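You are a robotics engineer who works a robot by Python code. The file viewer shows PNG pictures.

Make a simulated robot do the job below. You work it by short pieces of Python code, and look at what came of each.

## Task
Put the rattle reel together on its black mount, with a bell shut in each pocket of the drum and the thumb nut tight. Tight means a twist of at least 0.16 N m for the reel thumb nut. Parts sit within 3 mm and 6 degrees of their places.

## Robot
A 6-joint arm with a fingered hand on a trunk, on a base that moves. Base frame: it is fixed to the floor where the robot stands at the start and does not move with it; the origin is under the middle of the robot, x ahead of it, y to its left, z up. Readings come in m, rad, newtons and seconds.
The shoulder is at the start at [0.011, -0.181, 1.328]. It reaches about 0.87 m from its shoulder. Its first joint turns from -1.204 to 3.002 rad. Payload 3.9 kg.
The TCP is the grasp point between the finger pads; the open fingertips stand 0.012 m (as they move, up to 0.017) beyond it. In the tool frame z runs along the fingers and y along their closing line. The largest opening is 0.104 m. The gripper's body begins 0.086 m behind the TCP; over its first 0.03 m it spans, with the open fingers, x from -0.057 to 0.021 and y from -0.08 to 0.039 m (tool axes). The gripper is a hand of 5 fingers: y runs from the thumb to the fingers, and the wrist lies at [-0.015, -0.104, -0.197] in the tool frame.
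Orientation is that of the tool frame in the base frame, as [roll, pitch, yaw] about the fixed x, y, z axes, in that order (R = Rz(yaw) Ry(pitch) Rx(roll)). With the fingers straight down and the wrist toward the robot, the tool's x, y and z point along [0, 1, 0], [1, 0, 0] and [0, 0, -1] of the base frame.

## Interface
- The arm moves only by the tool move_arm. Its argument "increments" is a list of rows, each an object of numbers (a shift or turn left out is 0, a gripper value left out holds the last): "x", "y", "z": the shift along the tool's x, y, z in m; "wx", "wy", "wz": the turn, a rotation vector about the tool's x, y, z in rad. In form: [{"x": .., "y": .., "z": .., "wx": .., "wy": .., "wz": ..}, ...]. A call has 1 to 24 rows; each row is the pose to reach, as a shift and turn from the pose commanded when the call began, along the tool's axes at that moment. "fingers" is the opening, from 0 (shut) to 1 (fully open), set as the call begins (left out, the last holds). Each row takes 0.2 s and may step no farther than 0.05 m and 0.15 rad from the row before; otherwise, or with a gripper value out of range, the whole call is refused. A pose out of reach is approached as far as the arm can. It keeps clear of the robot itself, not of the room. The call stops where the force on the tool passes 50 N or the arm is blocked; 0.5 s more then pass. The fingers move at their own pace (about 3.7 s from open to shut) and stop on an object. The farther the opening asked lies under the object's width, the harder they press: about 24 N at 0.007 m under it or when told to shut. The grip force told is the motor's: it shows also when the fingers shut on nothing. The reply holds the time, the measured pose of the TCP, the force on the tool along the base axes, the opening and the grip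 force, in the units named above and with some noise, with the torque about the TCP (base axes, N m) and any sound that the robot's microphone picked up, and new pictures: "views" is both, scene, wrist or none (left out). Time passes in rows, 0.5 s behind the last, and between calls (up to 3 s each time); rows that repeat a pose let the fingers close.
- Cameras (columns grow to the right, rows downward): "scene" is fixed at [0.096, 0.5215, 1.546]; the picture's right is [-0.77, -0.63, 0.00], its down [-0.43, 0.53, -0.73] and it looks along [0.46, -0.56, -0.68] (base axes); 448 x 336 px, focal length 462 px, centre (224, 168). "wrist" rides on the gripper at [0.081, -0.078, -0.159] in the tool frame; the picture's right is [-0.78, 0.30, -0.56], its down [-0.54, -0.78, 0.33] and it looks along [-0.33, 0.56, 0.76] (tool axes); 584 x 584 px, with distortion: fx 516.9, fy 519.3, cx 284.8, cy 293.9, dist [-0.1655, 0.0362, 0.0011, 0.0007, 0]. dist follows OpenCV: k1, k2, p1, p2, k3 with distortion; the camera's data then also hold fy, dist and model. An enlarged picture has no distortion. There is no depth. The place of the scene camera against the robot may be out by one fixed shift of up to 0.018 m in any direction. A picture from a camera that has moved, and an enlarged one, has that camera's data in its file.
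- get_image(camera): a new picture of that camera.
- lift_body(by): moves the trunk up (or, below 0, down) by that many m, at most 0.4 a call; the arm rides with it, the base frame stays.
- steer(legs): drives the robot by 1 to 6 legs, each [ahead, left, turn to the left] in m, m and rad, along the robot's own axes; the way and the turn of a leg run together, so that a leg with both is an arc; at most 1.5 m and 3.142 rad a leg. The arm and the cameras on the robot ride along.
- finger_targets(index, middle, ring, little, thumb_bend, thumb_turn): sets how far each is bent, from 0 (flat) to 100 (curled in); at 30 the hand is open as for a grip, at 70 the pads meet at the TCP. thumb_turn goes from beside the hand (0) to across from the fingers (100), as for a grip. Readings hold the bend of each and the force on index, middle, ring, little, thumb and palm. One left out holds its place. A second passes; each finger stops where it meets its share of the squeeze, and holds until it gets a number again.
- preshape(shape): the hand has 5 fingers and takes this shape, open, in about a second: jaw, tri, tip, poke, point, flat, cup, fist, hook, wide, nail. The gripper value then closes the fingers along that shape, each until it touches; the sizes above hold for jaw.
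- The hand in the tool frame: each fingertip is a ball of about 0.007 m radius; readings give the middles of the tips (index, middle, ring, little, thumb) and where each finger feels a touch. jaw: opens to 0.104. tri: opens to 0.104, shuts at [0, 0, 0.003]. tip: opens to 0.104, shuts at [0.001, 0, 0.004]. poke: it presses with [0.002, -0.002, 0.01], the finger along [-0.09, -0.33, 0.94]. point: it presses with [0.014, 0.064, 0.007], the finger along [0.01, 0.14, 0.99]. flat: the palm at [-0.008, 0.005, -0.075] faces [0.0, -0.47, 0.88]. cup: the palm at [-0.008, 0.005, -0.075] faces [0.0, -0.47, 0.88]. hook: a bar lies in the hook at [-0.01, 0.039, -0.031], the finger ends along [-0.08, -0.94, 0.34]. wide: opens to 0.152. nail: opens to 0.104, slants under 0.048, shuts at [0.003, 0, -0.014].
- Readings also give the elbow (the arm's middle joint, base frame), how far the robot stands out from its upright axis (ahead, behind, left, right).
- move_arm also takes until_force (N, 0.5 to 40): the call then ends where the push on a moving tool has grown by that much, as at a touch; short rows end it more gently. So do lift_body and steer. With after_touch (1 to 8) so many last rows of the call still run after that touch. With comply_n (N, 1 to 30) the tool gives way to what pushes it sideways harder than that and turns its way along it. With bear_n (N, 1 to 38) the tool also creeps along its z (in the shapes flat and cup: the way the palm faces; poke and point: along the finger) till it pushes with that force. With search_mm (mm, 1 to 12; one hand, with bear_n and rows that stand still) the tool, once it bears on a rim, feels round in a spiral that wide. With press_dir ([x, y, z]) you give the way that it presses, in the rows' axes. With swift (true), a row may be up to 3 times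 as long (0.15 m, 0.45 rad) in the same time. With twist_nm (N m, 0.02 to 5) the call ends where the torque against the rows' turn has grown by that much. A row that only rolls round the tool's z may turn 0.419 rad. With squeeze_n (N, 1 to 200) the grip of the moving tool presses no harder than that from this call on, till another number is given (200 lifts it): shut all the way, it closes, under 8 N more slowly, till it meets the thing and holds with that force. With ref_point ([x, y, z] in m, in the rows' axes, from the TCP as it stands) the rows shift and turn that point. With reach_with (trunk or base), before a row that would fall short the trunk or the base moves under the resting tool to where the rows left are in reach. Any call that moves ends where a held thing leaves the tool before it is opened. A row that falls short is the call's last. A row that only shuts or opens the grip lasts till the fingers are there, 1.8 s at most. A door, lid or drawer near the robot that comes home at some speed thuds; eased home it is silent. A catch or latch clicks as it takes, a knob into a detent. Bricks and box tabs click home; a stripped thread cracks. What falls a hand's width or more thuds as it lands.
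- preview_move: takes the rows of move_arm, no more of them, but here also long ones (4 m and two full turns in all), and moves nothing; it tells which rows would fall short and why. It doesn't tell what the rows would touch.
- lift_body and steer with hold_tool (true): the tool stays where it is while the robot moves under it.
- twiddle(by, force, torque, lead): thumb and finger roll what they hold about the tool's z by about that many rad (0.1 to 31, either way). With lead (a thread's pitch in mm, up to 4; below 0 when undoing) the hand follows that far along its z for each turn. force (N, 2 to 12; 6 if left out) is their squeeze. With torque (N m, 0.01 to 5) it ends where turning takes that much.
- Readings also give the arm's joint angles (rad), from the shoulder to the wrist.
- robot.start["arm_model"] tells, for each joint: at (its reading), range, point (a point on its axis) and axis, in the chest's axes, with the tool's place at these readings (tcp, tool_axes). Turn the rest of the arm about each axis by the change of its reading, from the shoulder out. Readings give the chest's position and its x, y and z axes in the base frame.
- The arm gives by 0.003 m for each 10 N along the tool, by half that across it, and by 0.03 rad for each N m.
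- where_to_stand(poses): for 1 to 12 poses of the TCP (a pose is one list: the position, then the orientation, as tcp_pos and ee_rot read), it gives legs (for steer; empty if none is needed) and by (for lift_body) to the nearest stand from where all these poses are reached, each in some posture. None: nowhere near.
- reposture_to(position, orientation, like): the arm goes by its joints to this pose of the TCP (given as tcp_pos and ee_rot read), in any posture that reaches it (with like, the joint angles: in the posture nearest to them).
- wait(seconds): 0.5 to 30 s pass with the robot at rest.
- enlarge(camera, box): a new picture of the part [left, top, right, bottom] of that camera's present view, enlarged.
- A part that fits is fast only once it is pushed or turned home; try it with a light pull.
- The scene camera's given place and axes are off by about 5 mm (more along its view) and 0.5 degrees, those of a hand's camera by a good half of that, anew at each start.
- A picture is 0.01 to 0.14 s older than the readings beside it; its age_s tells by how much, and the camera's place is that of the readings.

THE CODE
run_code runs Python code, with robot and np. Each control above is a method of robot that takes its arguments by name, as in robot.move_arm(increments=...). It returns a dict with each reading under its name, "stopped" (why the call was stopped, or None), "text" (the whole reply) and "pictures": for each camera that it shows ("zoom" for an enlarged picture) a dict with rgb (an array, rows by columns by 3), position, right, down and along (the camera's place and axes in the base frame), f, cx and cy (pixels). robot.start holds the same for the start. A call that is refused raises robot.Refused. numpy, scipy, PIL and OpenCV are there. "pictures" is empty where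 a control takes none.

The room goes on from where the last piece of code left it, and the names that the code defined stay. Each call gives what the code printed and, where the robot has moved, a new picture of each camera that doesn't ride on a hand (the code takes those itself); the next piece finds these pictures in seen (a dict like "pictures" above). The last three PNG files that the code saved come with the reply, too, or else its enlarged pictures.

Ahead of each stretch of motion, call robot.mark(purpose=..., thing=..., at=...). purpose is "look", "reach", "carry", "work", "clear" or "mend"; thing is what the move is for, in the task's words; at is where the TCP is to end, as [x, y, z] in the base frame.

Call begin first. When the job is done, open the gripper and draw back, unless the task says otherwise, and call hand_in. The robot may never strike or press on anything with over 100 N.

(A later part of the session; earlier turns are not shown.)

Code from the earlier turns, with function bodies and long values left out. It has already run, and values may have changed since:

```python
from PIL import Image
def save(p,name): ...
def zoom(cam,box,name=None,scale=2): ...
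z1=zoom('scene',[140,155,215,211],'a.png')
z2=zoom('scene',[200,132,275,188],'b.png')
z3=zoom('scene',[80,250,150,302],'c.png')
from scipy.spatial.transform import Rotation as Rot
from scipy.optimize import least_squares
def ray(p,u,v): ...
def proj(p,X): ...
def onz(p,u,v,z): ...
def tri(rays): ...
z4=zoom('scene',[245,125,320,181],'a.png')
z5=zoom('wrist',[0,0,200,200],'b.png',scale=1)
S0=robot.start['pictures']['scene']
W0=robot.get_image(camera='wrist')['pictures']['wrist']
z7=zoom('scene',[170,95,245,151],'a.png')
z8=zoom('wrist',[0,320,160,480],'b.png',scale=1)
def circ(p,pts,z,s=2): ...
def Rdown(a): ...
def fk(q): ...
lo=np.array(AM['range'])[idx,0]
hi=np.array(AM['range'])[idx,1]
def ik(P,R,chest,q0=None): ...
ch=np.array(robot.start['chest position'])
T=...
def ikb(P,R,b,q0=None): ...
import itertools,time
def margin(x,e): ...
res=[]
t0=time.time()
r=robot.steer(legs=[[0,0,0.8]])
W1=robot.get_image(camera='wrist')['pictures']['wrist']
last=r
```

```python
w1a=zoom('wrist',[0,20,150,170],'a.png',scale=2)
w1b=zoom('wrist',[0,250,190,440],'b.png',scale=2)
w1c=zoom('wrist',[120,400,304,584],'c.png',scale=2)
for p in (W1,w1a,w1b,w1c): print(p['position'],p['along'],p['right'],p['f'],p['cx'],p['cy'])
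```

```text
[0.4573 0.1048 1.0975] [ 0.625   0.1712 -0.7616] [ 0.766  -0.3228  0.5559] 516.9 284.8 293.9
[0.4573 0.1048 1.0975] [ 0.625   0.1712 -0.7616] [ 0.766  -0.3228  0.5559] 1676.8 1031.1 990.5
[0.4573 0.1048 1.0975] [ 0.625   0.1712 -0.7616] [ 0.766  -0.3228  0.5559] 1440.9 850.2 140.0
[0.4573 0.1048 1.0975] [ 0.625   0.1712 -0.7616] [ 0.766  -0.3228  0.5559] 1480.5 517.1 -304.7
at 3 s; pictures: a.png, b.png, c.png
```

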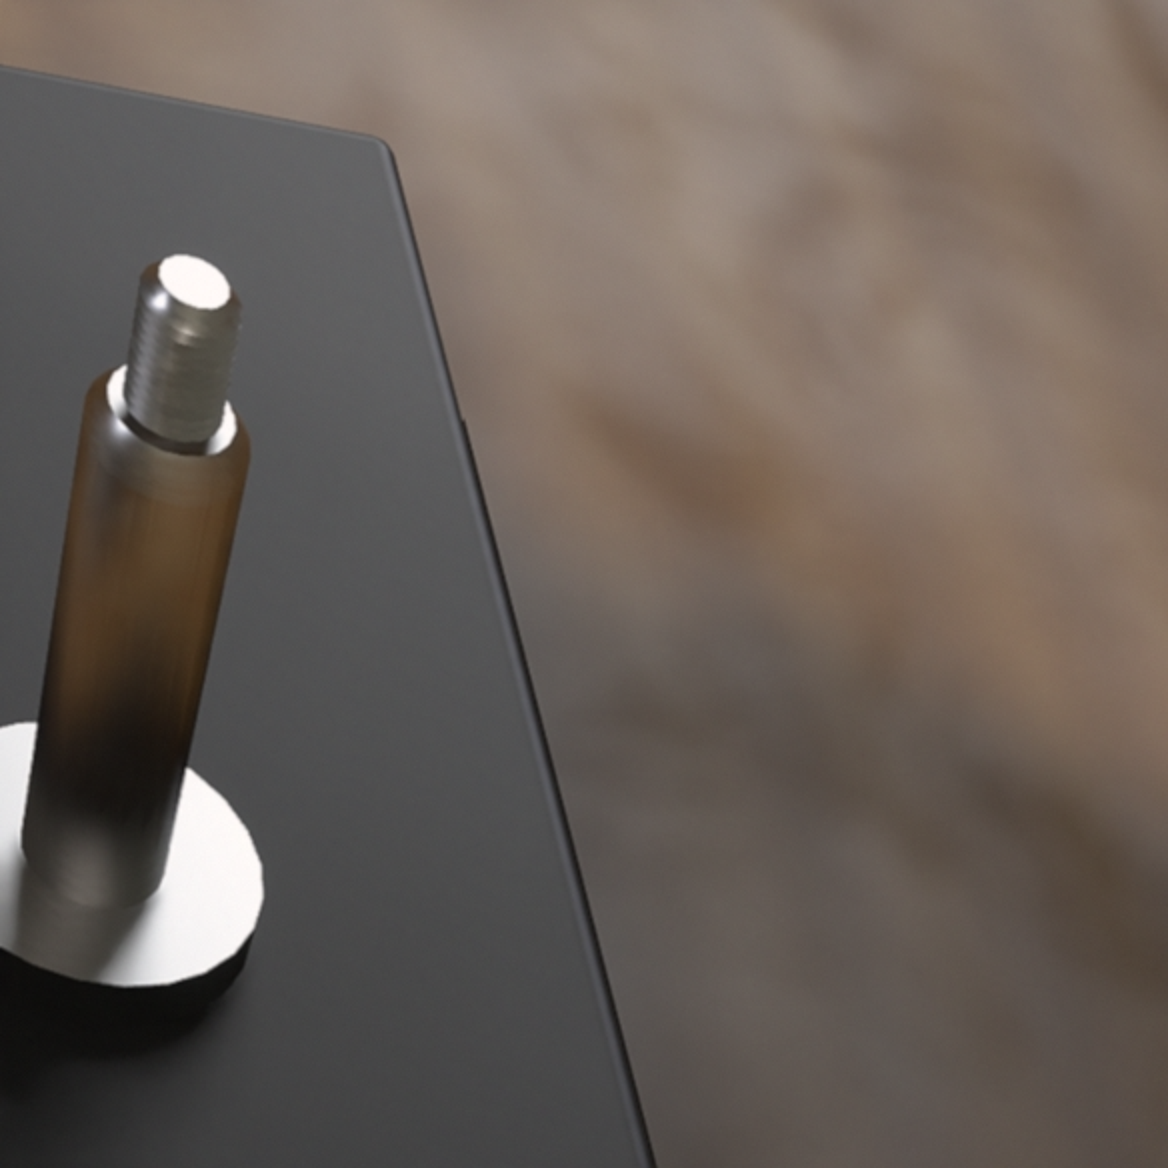

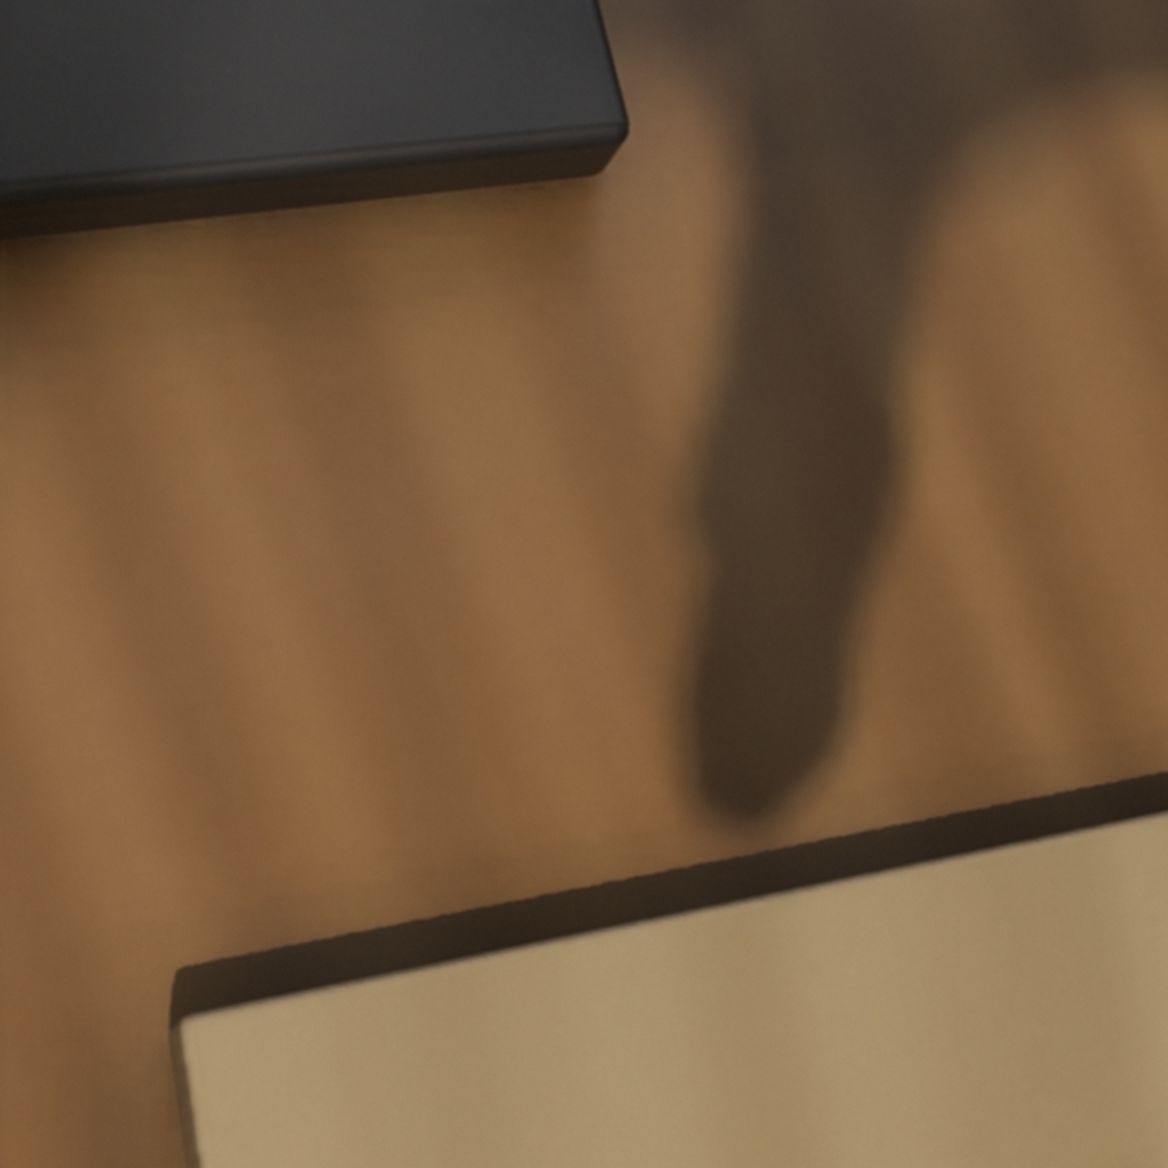

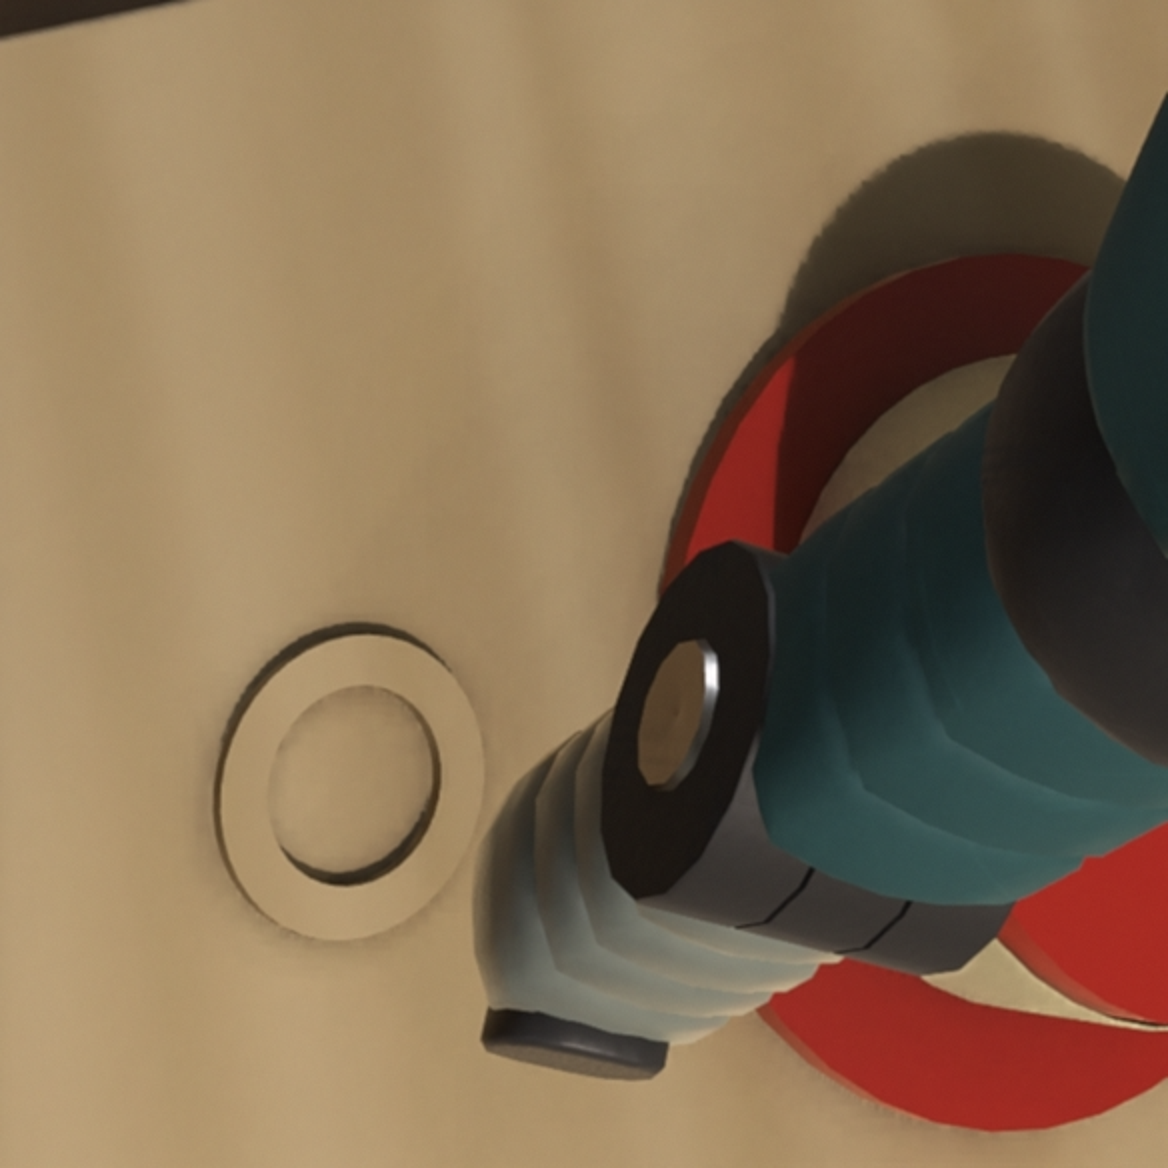

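```python
s1a=zoom('scene',[115,225,190,281],'a.png')
s1b=zoom('scene',[95,140,170,196],'b.png')
s1c=zoom('scene',[160,160,235,216],'c.png')
```

```text
at 3 s; pictures: a.png, b.png, c.png
```

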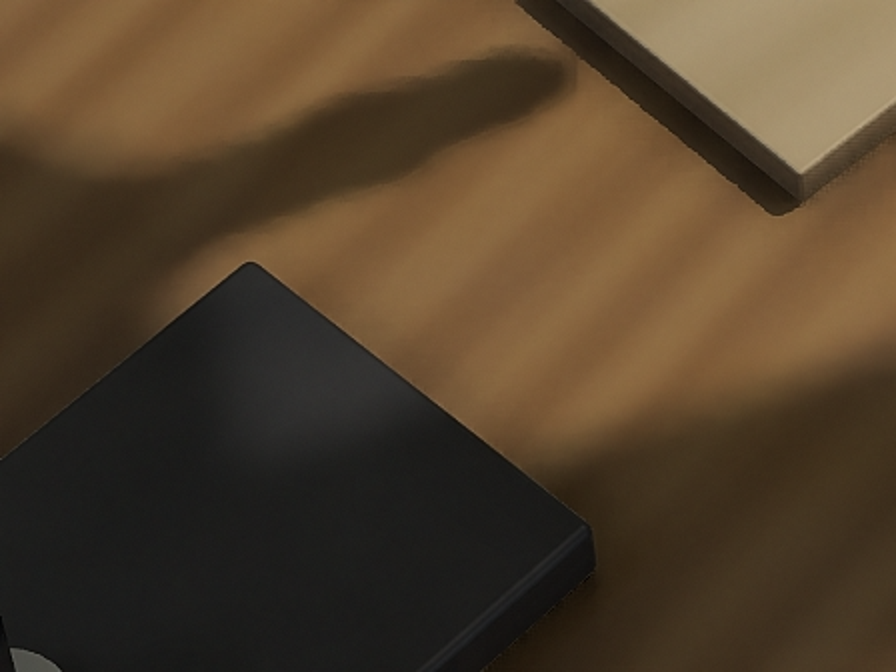

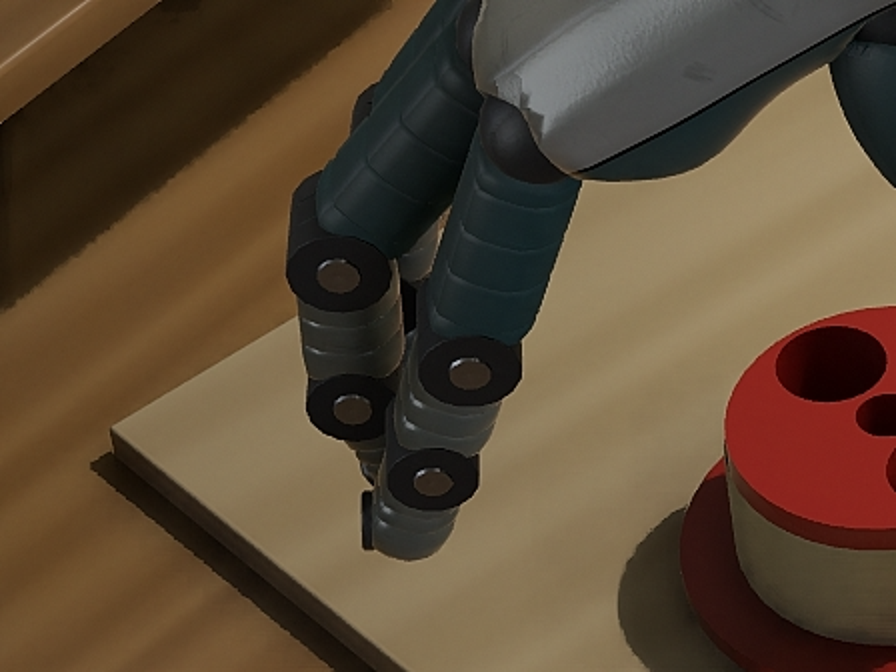

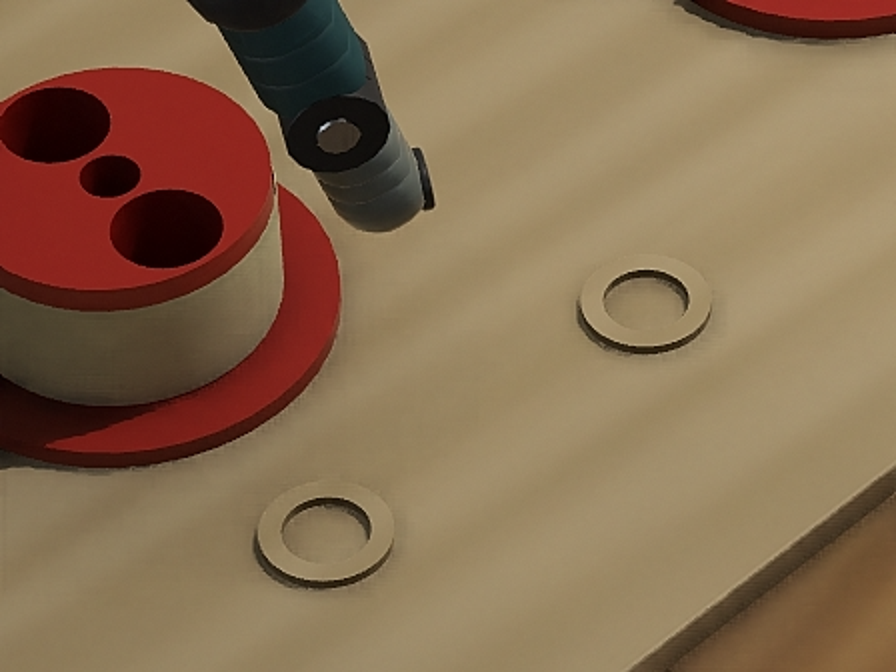

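```python
def poseof(r): return np.array(r['tcp_pos']),Rot.from_euler('xyz',r['ee_rot']).as_matrix()
def iscene(p): return abs(p['position'][2]-1.546)<1e-3
CAL=np.zeros(12)
def fix(p,c=None,extra=None):
    c=CAL if c is None else c
    q=dict(p);A=np.array([p['right'],p['down'],p['along']]).T
    U,_,Vt=np.linalg.svd(A);A=U@Vt
    if iscene(p):
        q['position']=np.array(p['position'])+c[0:3];A=A@Rot.from_rotvec(c[3:6]).as_matrix()
    else:
        q['position']=np.array(p['position'])+A@c[6:9];A=A@Rot.from_rotvec(c[9:12]).as_matrix()
        if extra is not None:
            q['position']=q['position']+extra[:3];A=A@Rot.from_rotvec(extra[3:]).as_matrix()
    q['right'],q['down'],q['along']=A.T
    return q
OBS=[('BFR',z7,427/2,241/2,1),('BFR',z5,500,143,1),('TC',z4,770/2,247/2,2),('TC',z8,275,266,5),
('BNL',s1a,803/2,175/2,1),('BNL',w1b,180/2,1018/2,1.5),('MFR',s1a,250/2,264/2,1.5),('MFR',w1b,621/2,128/2,2),
('tip',z3,364/2,181/2,1),('tip',w1a,194/2,281/2,1),('col',z3,440.5/2,451/2,1),('col',w1a,98/2,854/2,2),('sh',w1a,171/2,409/2,1),
('ring1',s1c,326/2,531/2,.7),('ring1',w1c,353/2,786/2,1),('ring2',s1c,646/2,301/2,.7),('BNR',z4,459/2,436/2,1),('BFL',s1b,111/2,428/2,1),
('dtop',z1,349/2,236/2,.7),('dfl',z1,361/2,354/2,2),('hub',z2,354/2,174/2,.7),('cov',z2,353/2,222/2,1)]
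P1,R1=poseof(last);ft=np.array(last['fingertips'])
KNOWN=[(P1+R1@ft[0],s1b,412/2,518/2,4),(P1+R1@ft[4],s1c,378/2,186/2,4)]
def cons(X):
    return [(X[k][2]-X['BFR'][2])/2e-4 for k in ('BNL','BNR','BFL')]+[(X['ring1'][2]-X['ring2'][2])/1e-4,(X['ring1'][2]-X['BFR'][2]-.0016)/4e-4,
     *((X['tip'][:2]-X['col'][:2])/1e-4),*((X['tip'][:2]-X['sh'][:2])/1e-4),*((X['dtop'][:2]-X['dfl'][:2])/1e-4),*((X['hub'][:2]-X['cov'][:2])/1e-4),
     (X['dfl'][2]-X['BFR'][2]-.004)/5e-4,(X['cov'][2]-X['BFR'][2]-.0045)/5e-4,
     np.dot(X['BNL']-X['BNR'],X['BFR']-X['BNR'])/.3/4e-4,*((X['BNL']+X['BFR']-X['BNR']-X['BFL'])[:2]/3e-4)]
def BA(verbose=True):
    global CAL,PTS,VIEW
    names=sorted({o[0] for o in OBS});n=len(names)
    vk=sorted({tuple(np.round(o[1]['position'],4)) for o in OBS if not iscene(o[1])})
    x0=[CAL]
    for k in names:
        o=[o for o in OBS if o[0]==k][0];x0.append(onz(fix(o[1]),o[2],o[3],0.82))
    x0.append(np.zeros(6*len(vk)));x0=np.concatenate(x0)
    sig=np.r_[[.012]*3,[.006]*3,[.002,.002,.003],[.004]*3]
    def f(x):
        c=x[:12];X={k:x[12+3*i:15+3*i] for i,k in enumerate(names)};E=x[12+3*n:].reshape(-1,6)
        r=[];cache={}
        for k,p,u,v,s in OBS:
            if id(p) not in cache: cache[id(p)]=fix(p,c,None if iscene(p) else E[vk.index(tuple(np.round(p['position'],4)))])
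            r+=list((proj(cache[id(p)],X[k])[0]-[u,v])/s)
        for Y,p,u,v,s in KNOWN: r+=list((proj(fix(p,c),Y)[0]-[u,v])/s)
        return np.r_[r,cons(X),c/sig,(E/np.r_[[3e-4]*3,[6e-4]*3]).ravel()]
    s=least_squares(f,x0,x_scale=1e-3)
    CAL=s.x[:12];PTS={k:s.x[12+3*i:15+3*i] for i,k in enumerate(names)}
    sd=np.sqrt(np.diag(np.linalg.pinv(s.jac.T@s.jac)))
    if verbose:
        print('cost',s.cost,'CAL',CAL,'\nsd',sd[:12])
        for i,k in enumerate(names):print(k,PTS[k],sd[12+3*i:15+3*i])
        print([(o[0] if isinstance(o[0],str) else 'known',s.fun[2*i:2*i+2].round(1).tolist()) for i,o in enumerate(OBS+KNOWN) if np.abs(s.fun[2*i:2*i+2]).max()>1])
BA()
print(proj(fix(w1c),P1+R1@ft[4])*2, proj(w1c,P1+R1@ft[4])*2)
```

```text
cost 4.003831764820401 CAL [-0.0137 -0.0025  0.002   0.0022  0.0047 -0.0029  0.0021 -0.0001 -0.0007
  0.0007 -0.0027  0.0014] 
sd [0.003  0.0023 0.0029 0.0022 0.0033 0.003  0.0012 0.0014 0.0019 0.0032
 0.003  0.0024]
BFL [0.7591 0.108  0.8269] [0.0025 0.0017 0.0024]
BFR [ 0.7329 -0.2096  0.8269] [0.002  0.0022 0.0024]
BNL [0.5013 0.1291 0.8269] [0.0016 0.0011 0.0024]
BNR [ 0.4752 -0.1884  0.8269] [0.0013 0.0018 0.0024]
MFR [0.5553 0.2008 0.8307] [0.0019 0.0012 0.0024]
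TC [ 0.4637 -0.2866  0.8174] [0.0014 0.002  0.0031]
col [0.5184 0.2853 0.8376] [0.0018 0.0011 0.0023]
cov [ 0.5932 -0.1347  0.8314] [0.0017 0.0019 0.0025]
dfl [0.6226 0.0367 0.8309] [0.0021 0.0017 0.0025]
dtop [0.6226 0.0367 0.8609] [0.0021 0.0017 0.0026]
hub [ 0.5932 -0.1347  0.8439] [0.0017 0.0019 0.0025]
ring1 [0.5555 0.0547 0.8285] [0.0018 0.0014 0.0025]
ring2 [ 0.5488 -0.0249  0.8285] [0.0016 0.0016 0.0025]
sh [0.5184 0.2853 0.8889] [0.0018 0.0011 0.0021]
tip [0.5184 0.2853 0.9011] [0.0018 0.0011 0.0021]
[('col', [-1.2, -0.2])]
[[612.5784 886.7126]] [[639.888  889.0572]]
at 3 s; pictures: none, as the robot has not moved
```

```python
B=(0,0,0.807,0)
for k,P in {'drum':(0.6226,0.0367,0.85),'drumhi':(0.6226,0.0367,0.94),'mlow':(0.5184,0.2853,0.86),'mhi':(0.5184,0.2853,0.95),'b1':(0.513,-0.147,0.84),'cov':(0.593,-0.135,0.84),'nut':(0.69,-0.074,0.84)}.items():
    for a in (-0.2,0.2,0.5,0.8,1.1,1.4):
        x,e=ikb(P,Rdown(a),B);print(k,a,x.round(2),round(e,4),round(margin(x,e),2))
```

```text
drum -0.2 [ 0.15  0.29  1.49 -0.26 -1.3   1.04] 0.0 0.59
drum 0.2 [ 0.07  0.4   1.58  0.01 -1.13  0.69] 0.0 0.64
drum 0.5 [ 0.03  0.5   1.61  0.27 -1.03  0.38] 0.0 0.66
drum 0.8 [ 0.03  0.59  1.6   0.58 -0.98  0.03] 0.0 0.65
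drum 1.1 [ 0.07  0.66  1.53  0.88 -1.01 -0.38] 0.0 0.62
drum 1.4 [ 0.17  0.69  1.41  1.12 -1.13 -0.78] 0.0 0.56
drumhi -0.2 [ 0.2   0.36  1.72 -0.18 -1.56  0.97] 0.0 0.45
drumhi 0.2 [ 0.1   0.51  1.82  0.12 -1.39  0.71] 0.0 0.62
drumhi 0.5 [ 0.04  0.65  1.84  0.38 -1.25  0.49] 0.0 0.67
drumhi 0.8 [ 0.01  0.77  1.82  0.67 -1.13  0.2 ] 0.0 0.69
drumhi 1.1 [ 0.04  0.85  1.76  0.97 -1.1  -0.17] 0.0 0.73
drumhi 1.4 [ 0.14  0.86  1.64  1.21 -1.2  -0.57] 0.0 0.67
mlow -0.2 [ 0.5  -0.26  1.01 -0.83 -1.29  1.25] 0.0 0.14
mlow 0.2 [ 0.4  -0.23  1.21 -0.65 -1.13  0.78] 0.0 0.17
mlow 0.5 [ 0.37 -0.19  1.31 -0.41 -1.09  0.4 ] 0.0 0.21
mlow 0.8 [ 0.37 -0.12  1.38 -0.13 -1.1   0.03] 0.0 0.28
mlow 1.1 [ 0.39 -0.05  1.39  0.14 -1.16 -0.3 ] 0.0 0.35
mlow 1.4 [ 0.45  0.02  1.34  0.39 -1.25 -0.62] 0.0 0.42
mhi -0.2 [ 0.54 -0.3   1.24 -0.83 -1.49  1.06] 0.0 0.1
mhi 0.2 [ 0.46 -0.27  1.43 -0.63 -1.37  0.62] 0.0 0.13
mhi 0.5 [ 0.43 -0.22  1.52 -0.41 -1.34  0.3 ] 0.0 0.18
mhi 0.8 [ 0.43 -0.14  1.58 -0.14 -1.37  0.01] 0.0 0.26
mhi 1.1 [ 0.45 -0.06  1.6   0.12 -1.42 -0.26] 0.0 0.35
mhi 1.4 [ 0.5   0.03  1.55  0.37 -1.5  -0.52] 0.0 0.43
b1 -0.2 [-0.69  0.81  1.99 -0.06 -1.12  1.62] 0.0 0.46
b1 0.2 [-0.93  1.09  1.93 -0.13 -0.72  1.7 ] 0.0 0.22
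b1 0.5 [-1.13  1.37  1.77 -0.56 -0.41  2.17] 0.0042 -0.0
b1 0.8 [-1.01  1.27  1.67 -0.54 -0.11  1.81] 0.0132 -0.01
b1 1.1 [-1.    1.29  1.64 -0.11  0.13  1.15] 0.0099 -0.01
b1 1.4 [-0.92  1.6   1.62  2.86 -0.32 -1.74] 0.0044 -0.0
cov -0.2 [-0.42  0.79  1.77  0.08 -1.1   1.41] 0.0 0.73
cov 0.2 [-0.59  0.97  1.76  0.2  -0.73  1.22] 0.0 0.53
cov 0.5 [-0.67  1.08  1.72  0.35 -0.47  0.97] 0.0 0.27
cov 0.8 [-0.7   1.18  1.7   0.79 -0.3   0.42] 0.0 0.1
cov 1.1 [-0.61  1.28  1.63  1.62 -0.37 -0.54] 0.0 0.17
cov 1.4 [-0.41  1.2   1.47  1.88 -0.71 -1.1 ] 0.0 0.51
nut -0.2 [ 0.09  0.59  1.36  0.04 -1.1   1.05] 0.0 0.53
nut 0.2 [-0.    0.7   1.41  0.33 -0.89  0.66] 0.0 0.55
nut 0.5 [-0.02  0.78  1.39  0.64 -0.79  0.25] 0.0 0.55
nut 0.8 [ 0.02  0.84  1.32  1.01 -0.79 -0.25] 0.0 0.51
nut 1.1 [ 0.14  0.86  1.17  1.29 -0.94 -0.76] 0.0 0.43
nut 1.4 [ 0.35  0.82  0.91  1.37 -1.18 -1.22] 0.0 0.31
at 3 s; pictures: none, as the robot has not moved
```

```python
from scipy.spatial.transform import Slerp
from scipy.ndimage import gaussian_filter1d
def state():
    r=robot.get_image(camera='wrist');return r
def rows_for(wps,P0,R0,step=0.04,astep=0.12,blend=0.02,ease=True):
    # wps: list of (P,R); a smooth path through them
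    Ps=[P0]+[np.array(w[0],float) for w in wps];Rs=Rot.from_matrix([R0]+[w[1] for w in wps])
    L=[max(np.linalg.norm(Ps[i+1]-Ps[i]),(Rs[i].inv()*Rs[i+1]).magnitude()*step/astep,1e-5) for i in range(len(wps))]
    s=np.r_[0,np.cumsum(L)];N=600;ss=np.linspace(0,s[-1],N)
    PP=np.stack([np.interp(ss,s,np.array(Ps)[:,k]) for k in range(3)],1)
    RV=(Rs[0].inv()*Slerp(s,Rs)(np.clip(ss,0,s[-1]))).as_rotvec()
    Y=np.c_[PP,RV]
    if len(wps)>1 and blend>0:
        Z=np.r_[2*Y[0]-Y[:0:-1],Y,2*Y[-1]-Y[-2::-1]]
        Y=gaussian_filter1d(Z,blend/2/s[-1]*N,axis=0)[N-1:2*N-1]
    n=max(1,int(np.ceil(s[-1]/step)))
    w=np.ones(n)
    if ease and n>=2: w=np.r_[0.5,np.ones(n-1),0.5]
    t=np.cumsum(w)/w.sum()*s[-1]
    rows=[]
    for tt in t:
        y=np.array([np.interp(tt,ss,Y[:,k]) for k in range(6)]);d=R0.T@(y[:3]-P0)
        rows.append(dict(zip(('x','y','z','wx','wy','wz'),map(float,np.r_[d,y[3:]]))))
    return rows
def brief(r):
    P,R=poseof(r)
    print('t',r['clock'],'stop',r['stopped'],'P',P,'rot',r['ee_rot'],'a %.3f'%((r['ee_rot'][2]-np.pi/2+np.pi)%(2*np.pi)-np.pi),'F',r['contact_force'],'T',r['ft_torque'],'open',r['opening'],'grip',r['grasp_force'],'ff',r['finger forces'])
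def go(wps,step=0.04,astep=0.12,blend=0.02,hold=0,**kw):
    global last
    P0,R0=poseof(last)
    rows=rows_for(wps,P0,R0,step,astep,blend);rows+=[rows[-1]]*hold
    last=robot.move_arm(increments=rows,**kw);brief(last);return last
print(state().keys())
D=PTS['dtop'].copy();Ra=Rdown(1.0)
Pd=np.r_[D[:2],0.895]+Ra@[0.002,0,0]
print(robot.preview_move(increments=rows_for([(Pd,Ra)],*poseof(last)))['text'])
robot.mark(purpose='reach',thing='drum',at=[float(Pd[0]),float(Pd[1]),0.855])
last=robot.preshape(shape='tri');print(last['text'])
r=go([(Pd,Ra)],fingers=0.8,views='wrist');print(r['text']);W2=r['pictures']['wrist'];save(W2,'a.png')
```

```text
dict_keys(['stopped', 'text', 'taken', 'pictures'])
every row is in reach
fingertips at the last pose, as now bent (base frame): [[0.646, 0.09, 0.893], [0.661, 0.082, 0.892], [0.675, 0.073, 0.896], [0.687, 0.063, 0.915], [0.588, -0.011, 0.894]]
clock: 3.5
tcp_pos: [0.5701, 0.1066, 0.9387]
ee_rot: [-3.142, 0.0, 2.377]
contact_force: [-0.4, -0.3, -0.9]
ft_torque: [0.0, 0.01, 0.01]
opening: 0.102
grasp_force: 0.0
shape: tri
bend: [31.0, 30.0, 93.0, 93.0, 30.0, 97.0]
finger forces: [0.0, 0.1, 0.0, 0.0, 0.0, 0.1]
fingertips: [[0.0091, 0.058, 0.0022], [-0.0085, 0.0592, 0.0048], [-0.0246, -0.0068, -0.0518], [-0.0352, -0.0094, -0.056], [0.0001, -0.0597, 0.0019]]
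joint angles: [0.113, 0.433, 0.0, 1.915, 0.377, -1.353, 0.145]
elbow: [0.285, -0.1704, 1.0352]
trunk travel left (down, up): [-0.43, 0.027]
robot x, y, heading: [-0.0007, -0.0022, 0.806]
stands out: [0.547, 0.308, 0.294, 0.401]
chest position: [-0.0166, -0.0229, 1.3279]
chest axes: [[0.6917, 0.7222, -0.0029], [-0.7222, 0.6917, 0.0029], [0.0041, 0.0001, 1.0]]
t 5.5 stop None P [0.6189 0.0381 0.8943] rot [3.138, -0.003, 2.57] a 0.999 F [-0.7, 0.3, 0.6] T [0.01, 0.03, -0.07] open 0.0834 grip 0.0 ff [0.0, 0.0, 0.0, 0.1, 0.0, 0.0]
clock: 5.5
tcp_pos: [0.6189, 0.0381, 0.8943]
ee_rot: [3.138, -0.003, 2.57]
contact_force: [-0.7, 0.3, 0.6]
ft_torque: [0.01, 0.03, -0.07]
opening: 0.0834
grasp_force: 0.0
shape: tri
bend: [38.0, 38.0, 95.0, 96.0, 38.0, 98.0]
finger forces: [0.0, 0.0, 0.0, 0.1, 0.0, 0.0]
fingertips: [[0.0089, 0.0489, 0.0041], [-0.0094, 0.0477, 0.004], [-0.0249, -0.0068, -0.054], [-0.0366, -0.0074, -0.0621], [0.0007, -0.0498, 0.0029]]
joint angles: [0.021, 0.724, 0.0, 1.721, 0.796, -1.056, -0.106]
elbow: [0.3222, -0.2418, 1.0784]
joints allow a turn about the tool's z of: [2.618, -1.745]
trunk travel left (down, up): [-0.43, 0.027]
robot x, y, heading: [-0.0007, -0.0022, 0.806]
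stands out: [0.532, 0.308, 0.294, 0.494]
chest position: [-0.0161, -0.0236, 1.3279]
chest axes: [[0.6917, 0.7222, -0.0028], [-0.7222, 0.6917, 0.0035], [0.0045, -0.0005, 1.0]]
at 6 s; pictures: scene, a.png
```

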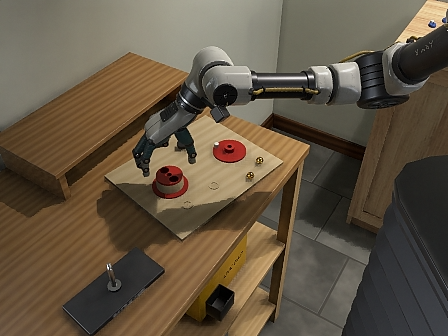

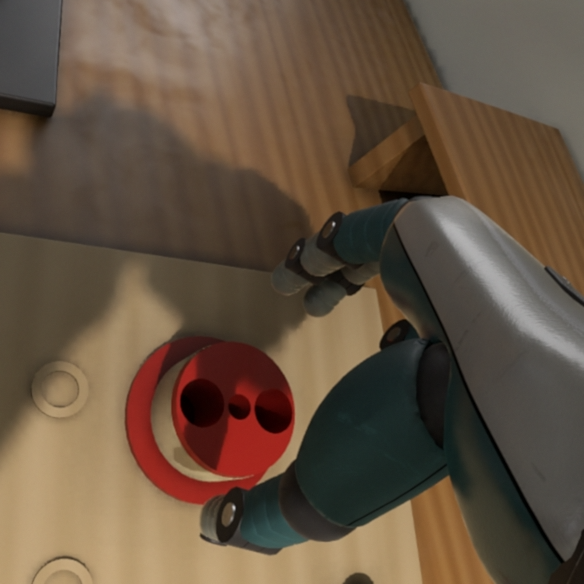

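```python
w2a=zoom('wrist',[160,330,310,480],'a.png',scale=2)
w2b=zoom('wrist',[0,330,120,450],'b.png',scale=1)
w2c=zoom('wrist',[0,50,120,170],None);w2d=zoom('wrist',[320,230,440,350],None)
Image.fromarray(np.hstack([w2c['rgb'],w2d['rgb']]).astype(np.uint8)).save('c.png')
def ell(p,c,rr,n=72,w=0.3,pol=None,ch=None,angs=None,show=None):
    # fit an ellipse to the strongest edge near a guessed ellipse: centre c, radii rr
    from scipy.ndimage import map_coordinates,gaussian_filter
    im=np.asarray(p['rgb'],float);g=gaussian_filter(im.mean(2) if ch is None else im[...,ch],1.0)
    A=np.diag(rr).astype(float);c=np.array(c,float)
    for it in range(3):
        pts=[]
        for t in (np.linspace(0,2*np.pi,n,endpoint=False) if angs is None else np.radians(angs)):
            d=A@[np.cos(t),np.sin(t)];k=np.linspace(1-w,1+w,121)
            v=map_coordinates(g,[c[1]+d[1]*k-.5,c[0]+d[0]*k-.5],order=3,mode='nearest');dv=np.gradient(v)
            j=np.argmax(np.abs(dv) if pol is None else pol*dv);pts.append(c+d*k[j])
        pts=np.array(pts)
        def f(x):
            M=np.array([[x[2],x[4]],[x[4],x[3]]]);return (np.linalg.norm(np.linalg.solve(M,(pts-x[:2]).T),axis=0)-1)*np.sqrt(abs(x[2]*x[3]))
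        s=least_squares(f,[*c,A[0,0],A[1,1],A[0,1]],loss='cauchy',f_scale=0.7);x=s.x
        c=x[:2];A=np.array([[x[2],x[4]],[x[4],x[3]]]);w=max(w*.5,0.04)
    ok=np.abs(s.fun)<1.5
    return c,A,pts[ok],ok.mean()
def circ3(p,pts,z):
    q=fix(p);P=np.array([onz(q,u,v,z) for u,v in pts])
    s=least_squares(lambda x: np.hypot(P[:,0]-x[0],P[:,1]-x[1])-x[2],[*P[:,:2].mean(0),0.01],loss='cauchy',f_scale=2e-4)
    return np.r_[s.x,np.std(s.fun)]
```

```text
at 6 s; pictures: a.png, b.png, c.png
```

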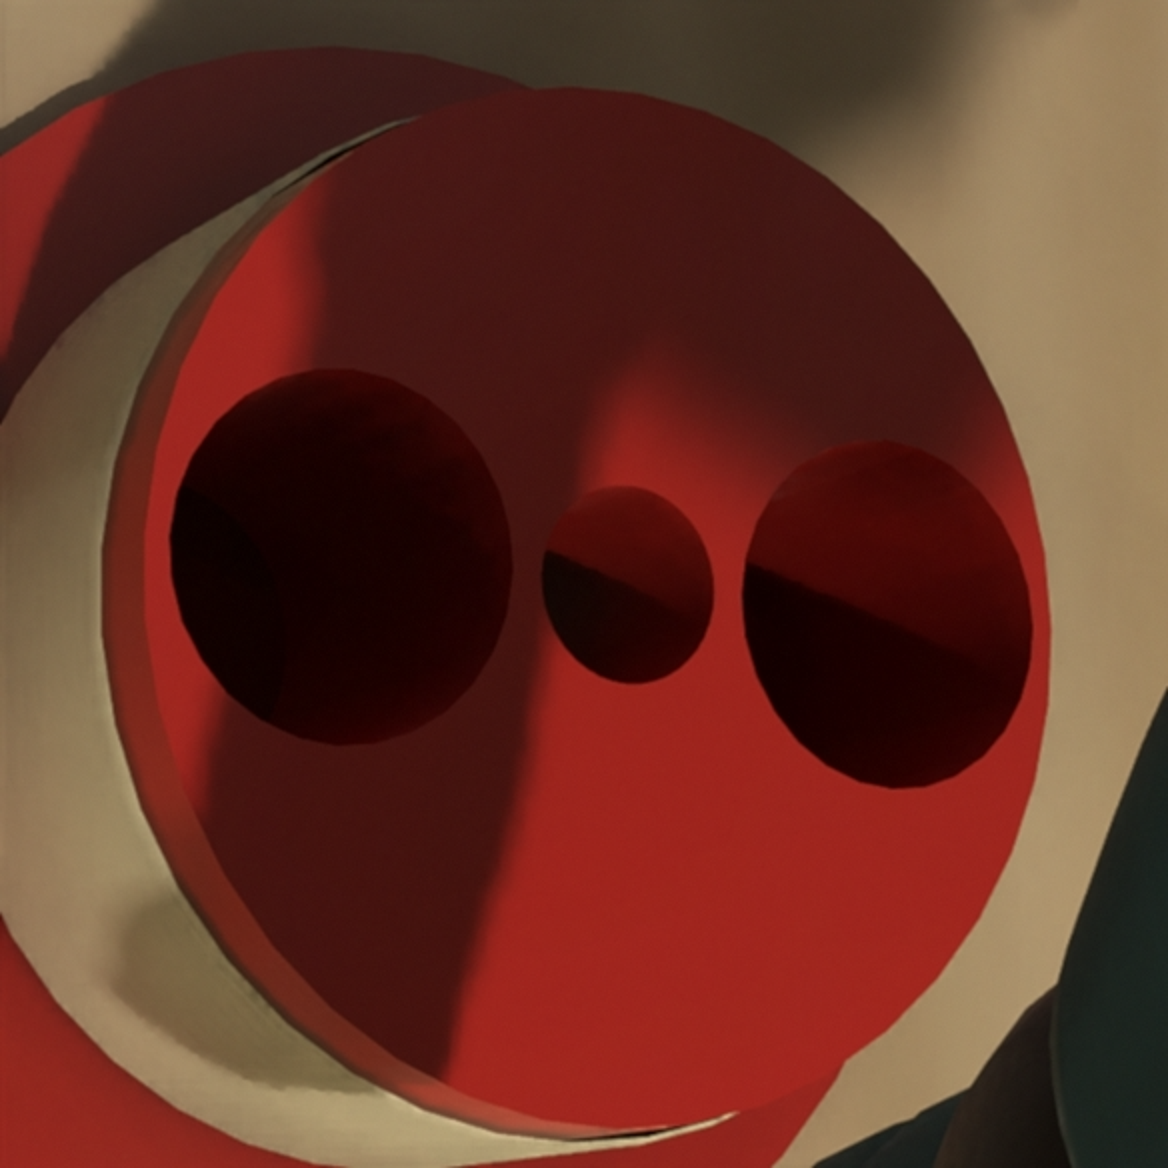

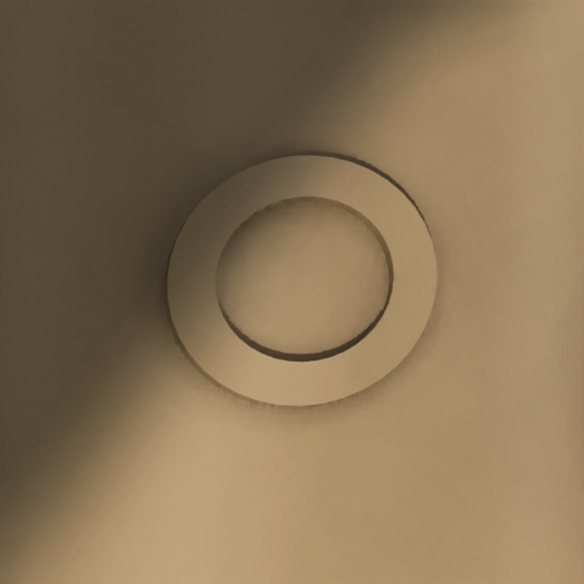

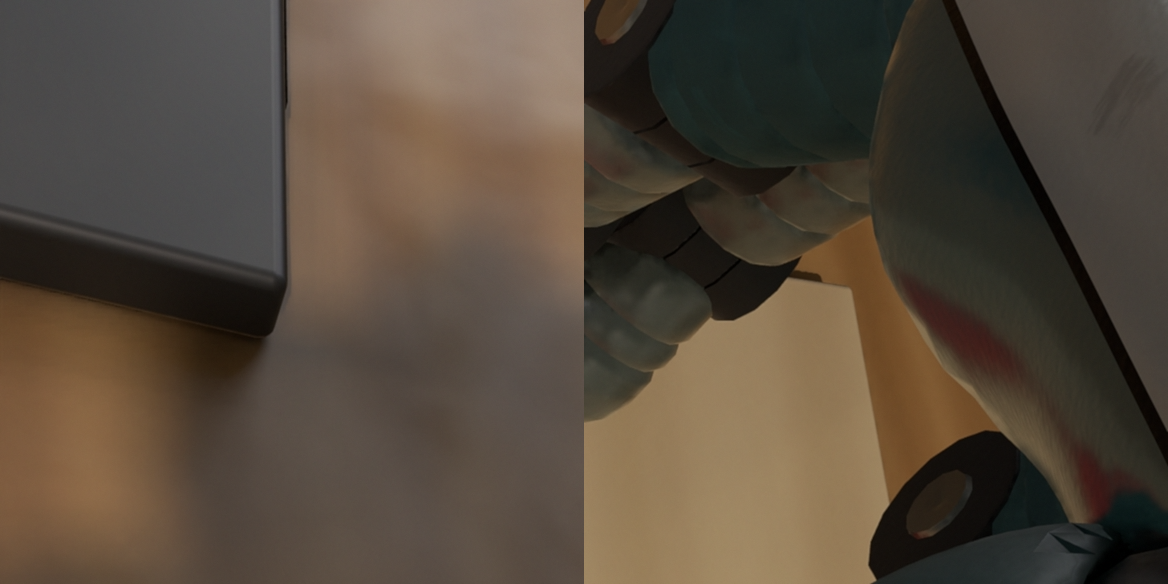

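```python
OBS+=[('dtop',w2a,629/2,585/2,1),('ring1',w2b,305,278.5,1.5),('MFR',w2c,282,281,3),('BFL',w2d,852-584,289,2),
 ('pk1',w2a,345/2,557/2,1.5),('pk2',w2a,891/2,614/2,1.5),('pk1',z1,405/2,288.5/2,.7),('pk2',z1,293.5/2,184.5/2,.7)]
cons0=cons
def cons(X): return cons0(X)+[(X['pk1'][2]-X['dtop'][2])/1e-4,(X['pk2'][2]-X['dtop'][2])/1e-4]
KNOWN+=[(P1+R1@ft[4],w1c,610/2,890/2,10)]
BA()
for c,rr in (((314,292),(43,49)),((171,278),(85,94)),((444,307),(72,87))):
    cc,A,pts,ok=ell(w2a,c,rr,w=.15,ch=0,pol=1);print(cc,ok,circ3(w2a,pts,PTS['dtop'][2]))
print(circ3(w2a,np.array([(143,570),(1051,620),(580,87),(620,1130),(900,240),(940,975)])/2,PTS['dtop'][2]))
```

```text
cost 6.795472022498812 CAL [-0.013  -0.0021  0.001   0.003   0.006  -0.0032  0.0026  0.     -0.0012
  0.0017 -0.0054  0.0016] 
sd [0.0026 0.0022 0.0024 0.0019 0.003  0.002  0.0008 0.0011 0.0014 0.0024
 0.0024 0.0018]
BFL [0.7572 0.1082 0.8285] [0.0014 0.001  0.0016]
BFR [ 0.7311 -0.2088  0.8285] [0.0013 0.0013 0.0016]
BNL [0.5003 0.1293 0.8284] [0.0009 0.0007 0.0016]
BNR [ 0.4742 -0.1876  0.8284] [0.0009 0.001  0.0016]
MFR [0.5543 0.2007 0.8318] [0.0011 0.0008 0.0016]
TC [ 0.4629 -0.2859  0.8187] [0.0011 0.0013 0.0023]
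col [0.5175 0.2851 0.8388] [0.0011 0.0008 0.0017]
cov [ 0.5918 -0.1339  0.833 ] [0.0011 0.0012 0.0017]
dfl [0.621  0.0372 0.8325] [0.001  0.0008 0.0017]
dtop [0.621  0.0372 0.8623] [0.001  0.0008 0.0016]
hub [ 0.5918 -0.1339  0.8454] [0.0011 0.0012 0.0018]
pk1 [0.604  0.0404 0.8623] [0.001  0.0008 0.0016]
pk2 [0.6381 0.0339 0.8623] [0.0011 0.0008 0.0016]
ring1 [0.5541 0.0553 0.8302] [0.0009 0.0007 0.0016]
ring2 [ 0.5474 -0.0242  0.8302] [0.0009 0.0009 0.0016]
sh [0.5174 0.2852 0.8899] [0.0011 0.0008 0.0016]
tip [0.5174 0.2851 0.902 ] [0.0011 0.0008 0.0015]
[]
[314.148  292.5534] 0.8888888888888888 [0.6207 0.0374 0.0055 0.    ]
[170.6175 278.4695] 1.0 [0.6037 0.0407 0.01   0.    ]
[443.6997 307.2813] 0.875 [0.6377 0.0342 0.01   0.    ]
[0.6207 0.0375 0.0288 0.0001]
at 6 s; pictures: none, as the robot has not moved
```

```python
Pg=np.array([0.6207,0.0374,0.853])+Ra@[0,0.0008,0]
robot.mark(purpose='reach',thing='drum',at=Pg.tolist())
r=go([(Pg,Ra)],step=0.02,fingers=0.72)
print(Pg, r['fingertips'])
def grip(f,n=1,**kw):
    global last
    last=robot.move_arm(increments=[{}]*n,fingers=f,**kw);brief(last);print(last['fingertips']);return last
w3a=zoom('wrist',[210,310,370,470],'a.png',scale=1)
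```

```text
t 6.8 stop None P [0.6212 0.0385 0.8527] rot [-3.141, 0.002, 2.568] a 0.997 F [0.4, 0.2, -0.1] T [0.04, -0.02, 0.01] open 0.0753 grip 0.0 ff [0.0, 0.0, 0.0, 0.0, 0.0, 0.0]
[0.6211 0.0381 0.853 ] [[0.0091, 0.0454, 0.0042], [-0.0089, 0.0437, 0.0041], [-0.0249, -0.0068, -0.054], [-0.0358, -0.0076, -0.0624], [0.0002, -0.0449, 0.0025]]
at 7 s; pictures: scene, a.png
```

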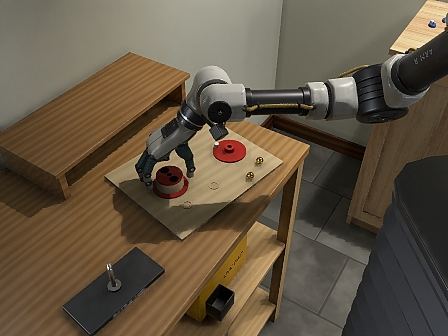

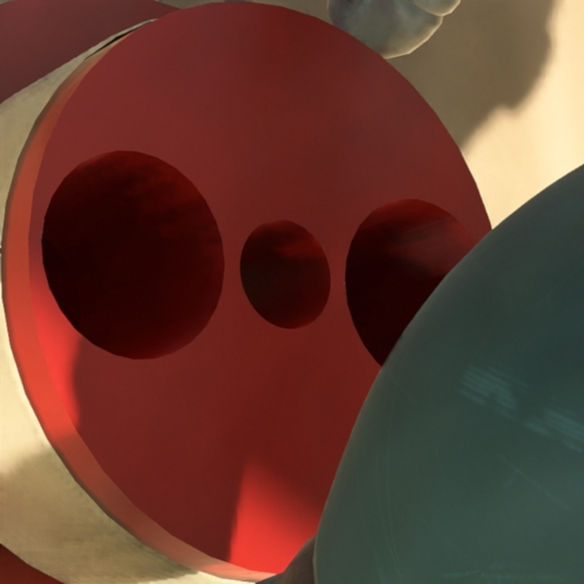

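```python
cc,A,pts,ok=ell(w3a,(285,274),(45,54),w=.15,ch=0,pol=1);print(cc,ok,circ3(w3a,pts,PTS['dtop'][2]))
OBS+=[('dtop',w3a,cc[0]+.6,cc[1],.7)]
robot.mark(purpose='reach',thing='drum',at=Pg.tolist())
r=grip(0.0,squeeze_n=14);print(r['text'])
w4a=zoom('wrist',[180,290,380,490],'a.png',scale=1)
s4=zoom('scene',[130,140,210,200],'b.png')
```

```text
[285.3317 274.3508] 0.9444444444444444 [0.6205 0.0358 0.0055 0.    ]
t 8.6 stop None P [0.6213 0.0382 0.8526] rot [-3.141, 0.004, 2.568] a 0.997 F [-0.2, -0.2, -0.2] T [0.02, 0.01, -0.04] open 0.05 grip 14.1 ff [6.8, 7.2, 0.0, 0.0, 13.8, 0.0]
[[0.0086, 0.0303, 0.0031], [-0.0093, 0.031, 0.0045], [-0.025, -0.0067, -0.0604], [-0.0359, -0.0068, -0.0653], [0.0002, -0.0364, 0.0029]]
clock: 8.6
tcp_pos: [0.6213, 0.0382, 0.8526]
ee_rot: [-3.141, 0.004, 2.568]
contact_force: [-0.2, -0.2, -0.2]
mean force: [0.1, 0.15, 0.02]
ft_torque: [0.02, 0.01, -0.04]
opening: 0.05
grasp_force: 14.1
shape: tri
bend: [53.0, 52.0, 98.0, 99.0, 50.0, 100.0]
finger forces: [6.8, 7.2, 0.0, 0.0, 13.8, 0.0]
fingertips: [[0.0086, 0.0303, 0.0031], [-0.0093, 0.031, 0.0045], [-0.025, -0.0067, -0.0604], [-0.0359, -0.0068, -0.0653], [0.0002, -0.0364, 0.0029]]
touch: [[0.0086, 0.0252, 0.0043], [-0.0068, 0.0263, 0.0038], -, -, [-0.0004, -0.0309, 0.0029]]
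joint angles: [0.044, 0.642, 0.0, 1.6, 0.761, -1.0, -0.208]
elbow: [0.3114, -0.2248, 1.0663]
joints allow a turn about the tool's z of: [2.967, -1.396]
trunk travel left (down, up): [-0.43, 0.027]
robot x, y, heading: [-0.0007, -0.0022, 0.806]
stands out: [0.525, 0.308, 0.294, 0.496]
chest position: [-0.016, -0.0235, 1.3272]
chest axes: [[0.6917, 0.7222, -0.0029], [-0.7222, 0.6917, 0.0035], [0.0046, -0.0003, 1.0]]
at 9 s; pictures: scene, a.png, b.png
```

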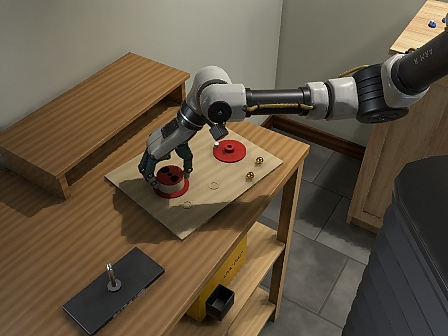

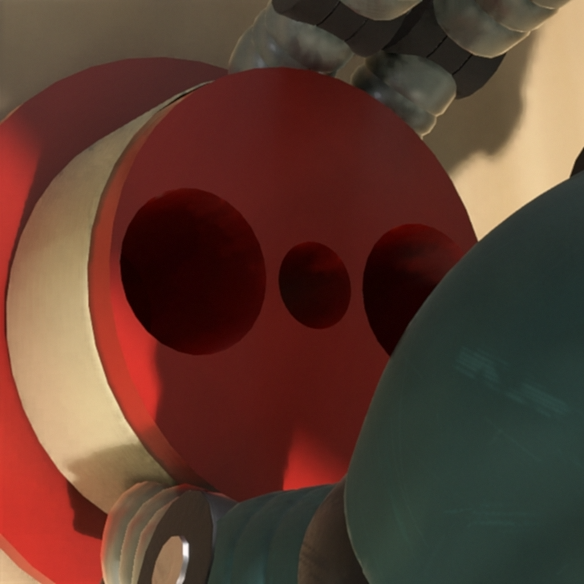

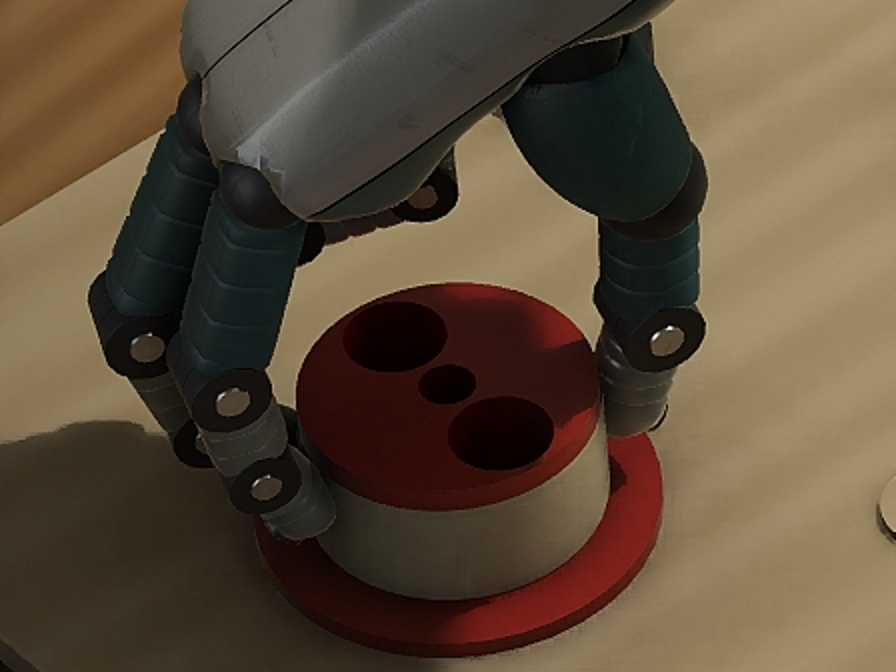

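```python
for p in (w2a,w3a,w4a): print(p['position'],p['along'],p['right'])
for i in range(3):
    p=robot.get_image(camera='wrist')['pictures']['wrist'];print(p['position'],p['along'],p['right'],p['age_s'])
# tool pose implied by camera data
P0s,R0s=poseof(robot.start)
def camA(p):
    A=np.array([p['right'],p['down'],p['along']]).T;U,_,Vt=np.linalg.svd(A);return U@Vt
for (P,R),p in (((P0s,R0s),W0),((P1,R1),W1),(poseof(last),w4a)):
    print(R.T@(p['position']-P),(R.T@camA(p)).T.ravel())
cc,A,pts4,ok=ell(w4a,(314,285),(36,43),w=.15,ch=0,pol=1);c4=circ3(w4a,pts4,PTS['dtop'][2]);print(cc,ok,c4)
cs,A,pts,ok=ell(s4,(447/2,385/2),(14.5,10),w=.2,ch=0,pol=1);print(cs,ok,circ3(s4,pts,PTS['dtop'][2]))
P4,R4=poseof(last);print(R4.T@(np.r_[c4[:2],PTS['dtop'][2]]-P4))
```

```text
[0.5075 0.0158 1.0532] [ 0.5819  0.2915 -0.7592] [ 0.8128 -0.1734  0.5563]
[0.5096 0.0148 1.0115] [ 0.5846  0.2854 -0.7595] [ 0.8108 -0.1709  0.5598]
[0.5096 0.0147 1.0114] [ 0.5846  0.2847 -0.7597] [ 0.8108 -0.1706  0.56  ]
[0.5096 0.0147 1.0114] [ 0.5846  0.2847 -0.7597] [ 0.8108 -0.1706  0.56  ] 0.02
[0.5096 0.0147 1.0114] [ 0.5846  0.2847 -0.7597] [ 0.8108 -0.1706  0.56  ] 0.02
[0.5096 0.0147 1.0114] [ 0.5846  0.2847 -0.7597] [ 0.8108 -0.1706  0.56  ] 0.02
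[ 0.0802 -0.0799 -0.1576] [-0.7749  0.2982 -0.5574 -0.537  -0.7757  0.3315 -0.3335  0.5561  0.7612]
[ 0.0802 -0.0796 -0.1588] [-0.7768  0.2949 -0.5564 -0.5341 -0.7766  0.3341 -0.3336  0.5568  0.7607]
[ 0.0804 -0.0804 -0.1591] [-0.7758  0.2963 -0.557  -0.5356 -0.776   0.3331 -0.3335  0.5568  0.7607]
[314.8235 285.4687] 0.9861111111111112 [0.62   0.0343 0.0055 0.    ]
[223.6789 192.2872] 1.0 [0.6205 0.0354 0.0055 0.    ]
[-0.001  -0.004  -0.0097]
at 9 s; pictures: none, as the robot has not moved
```

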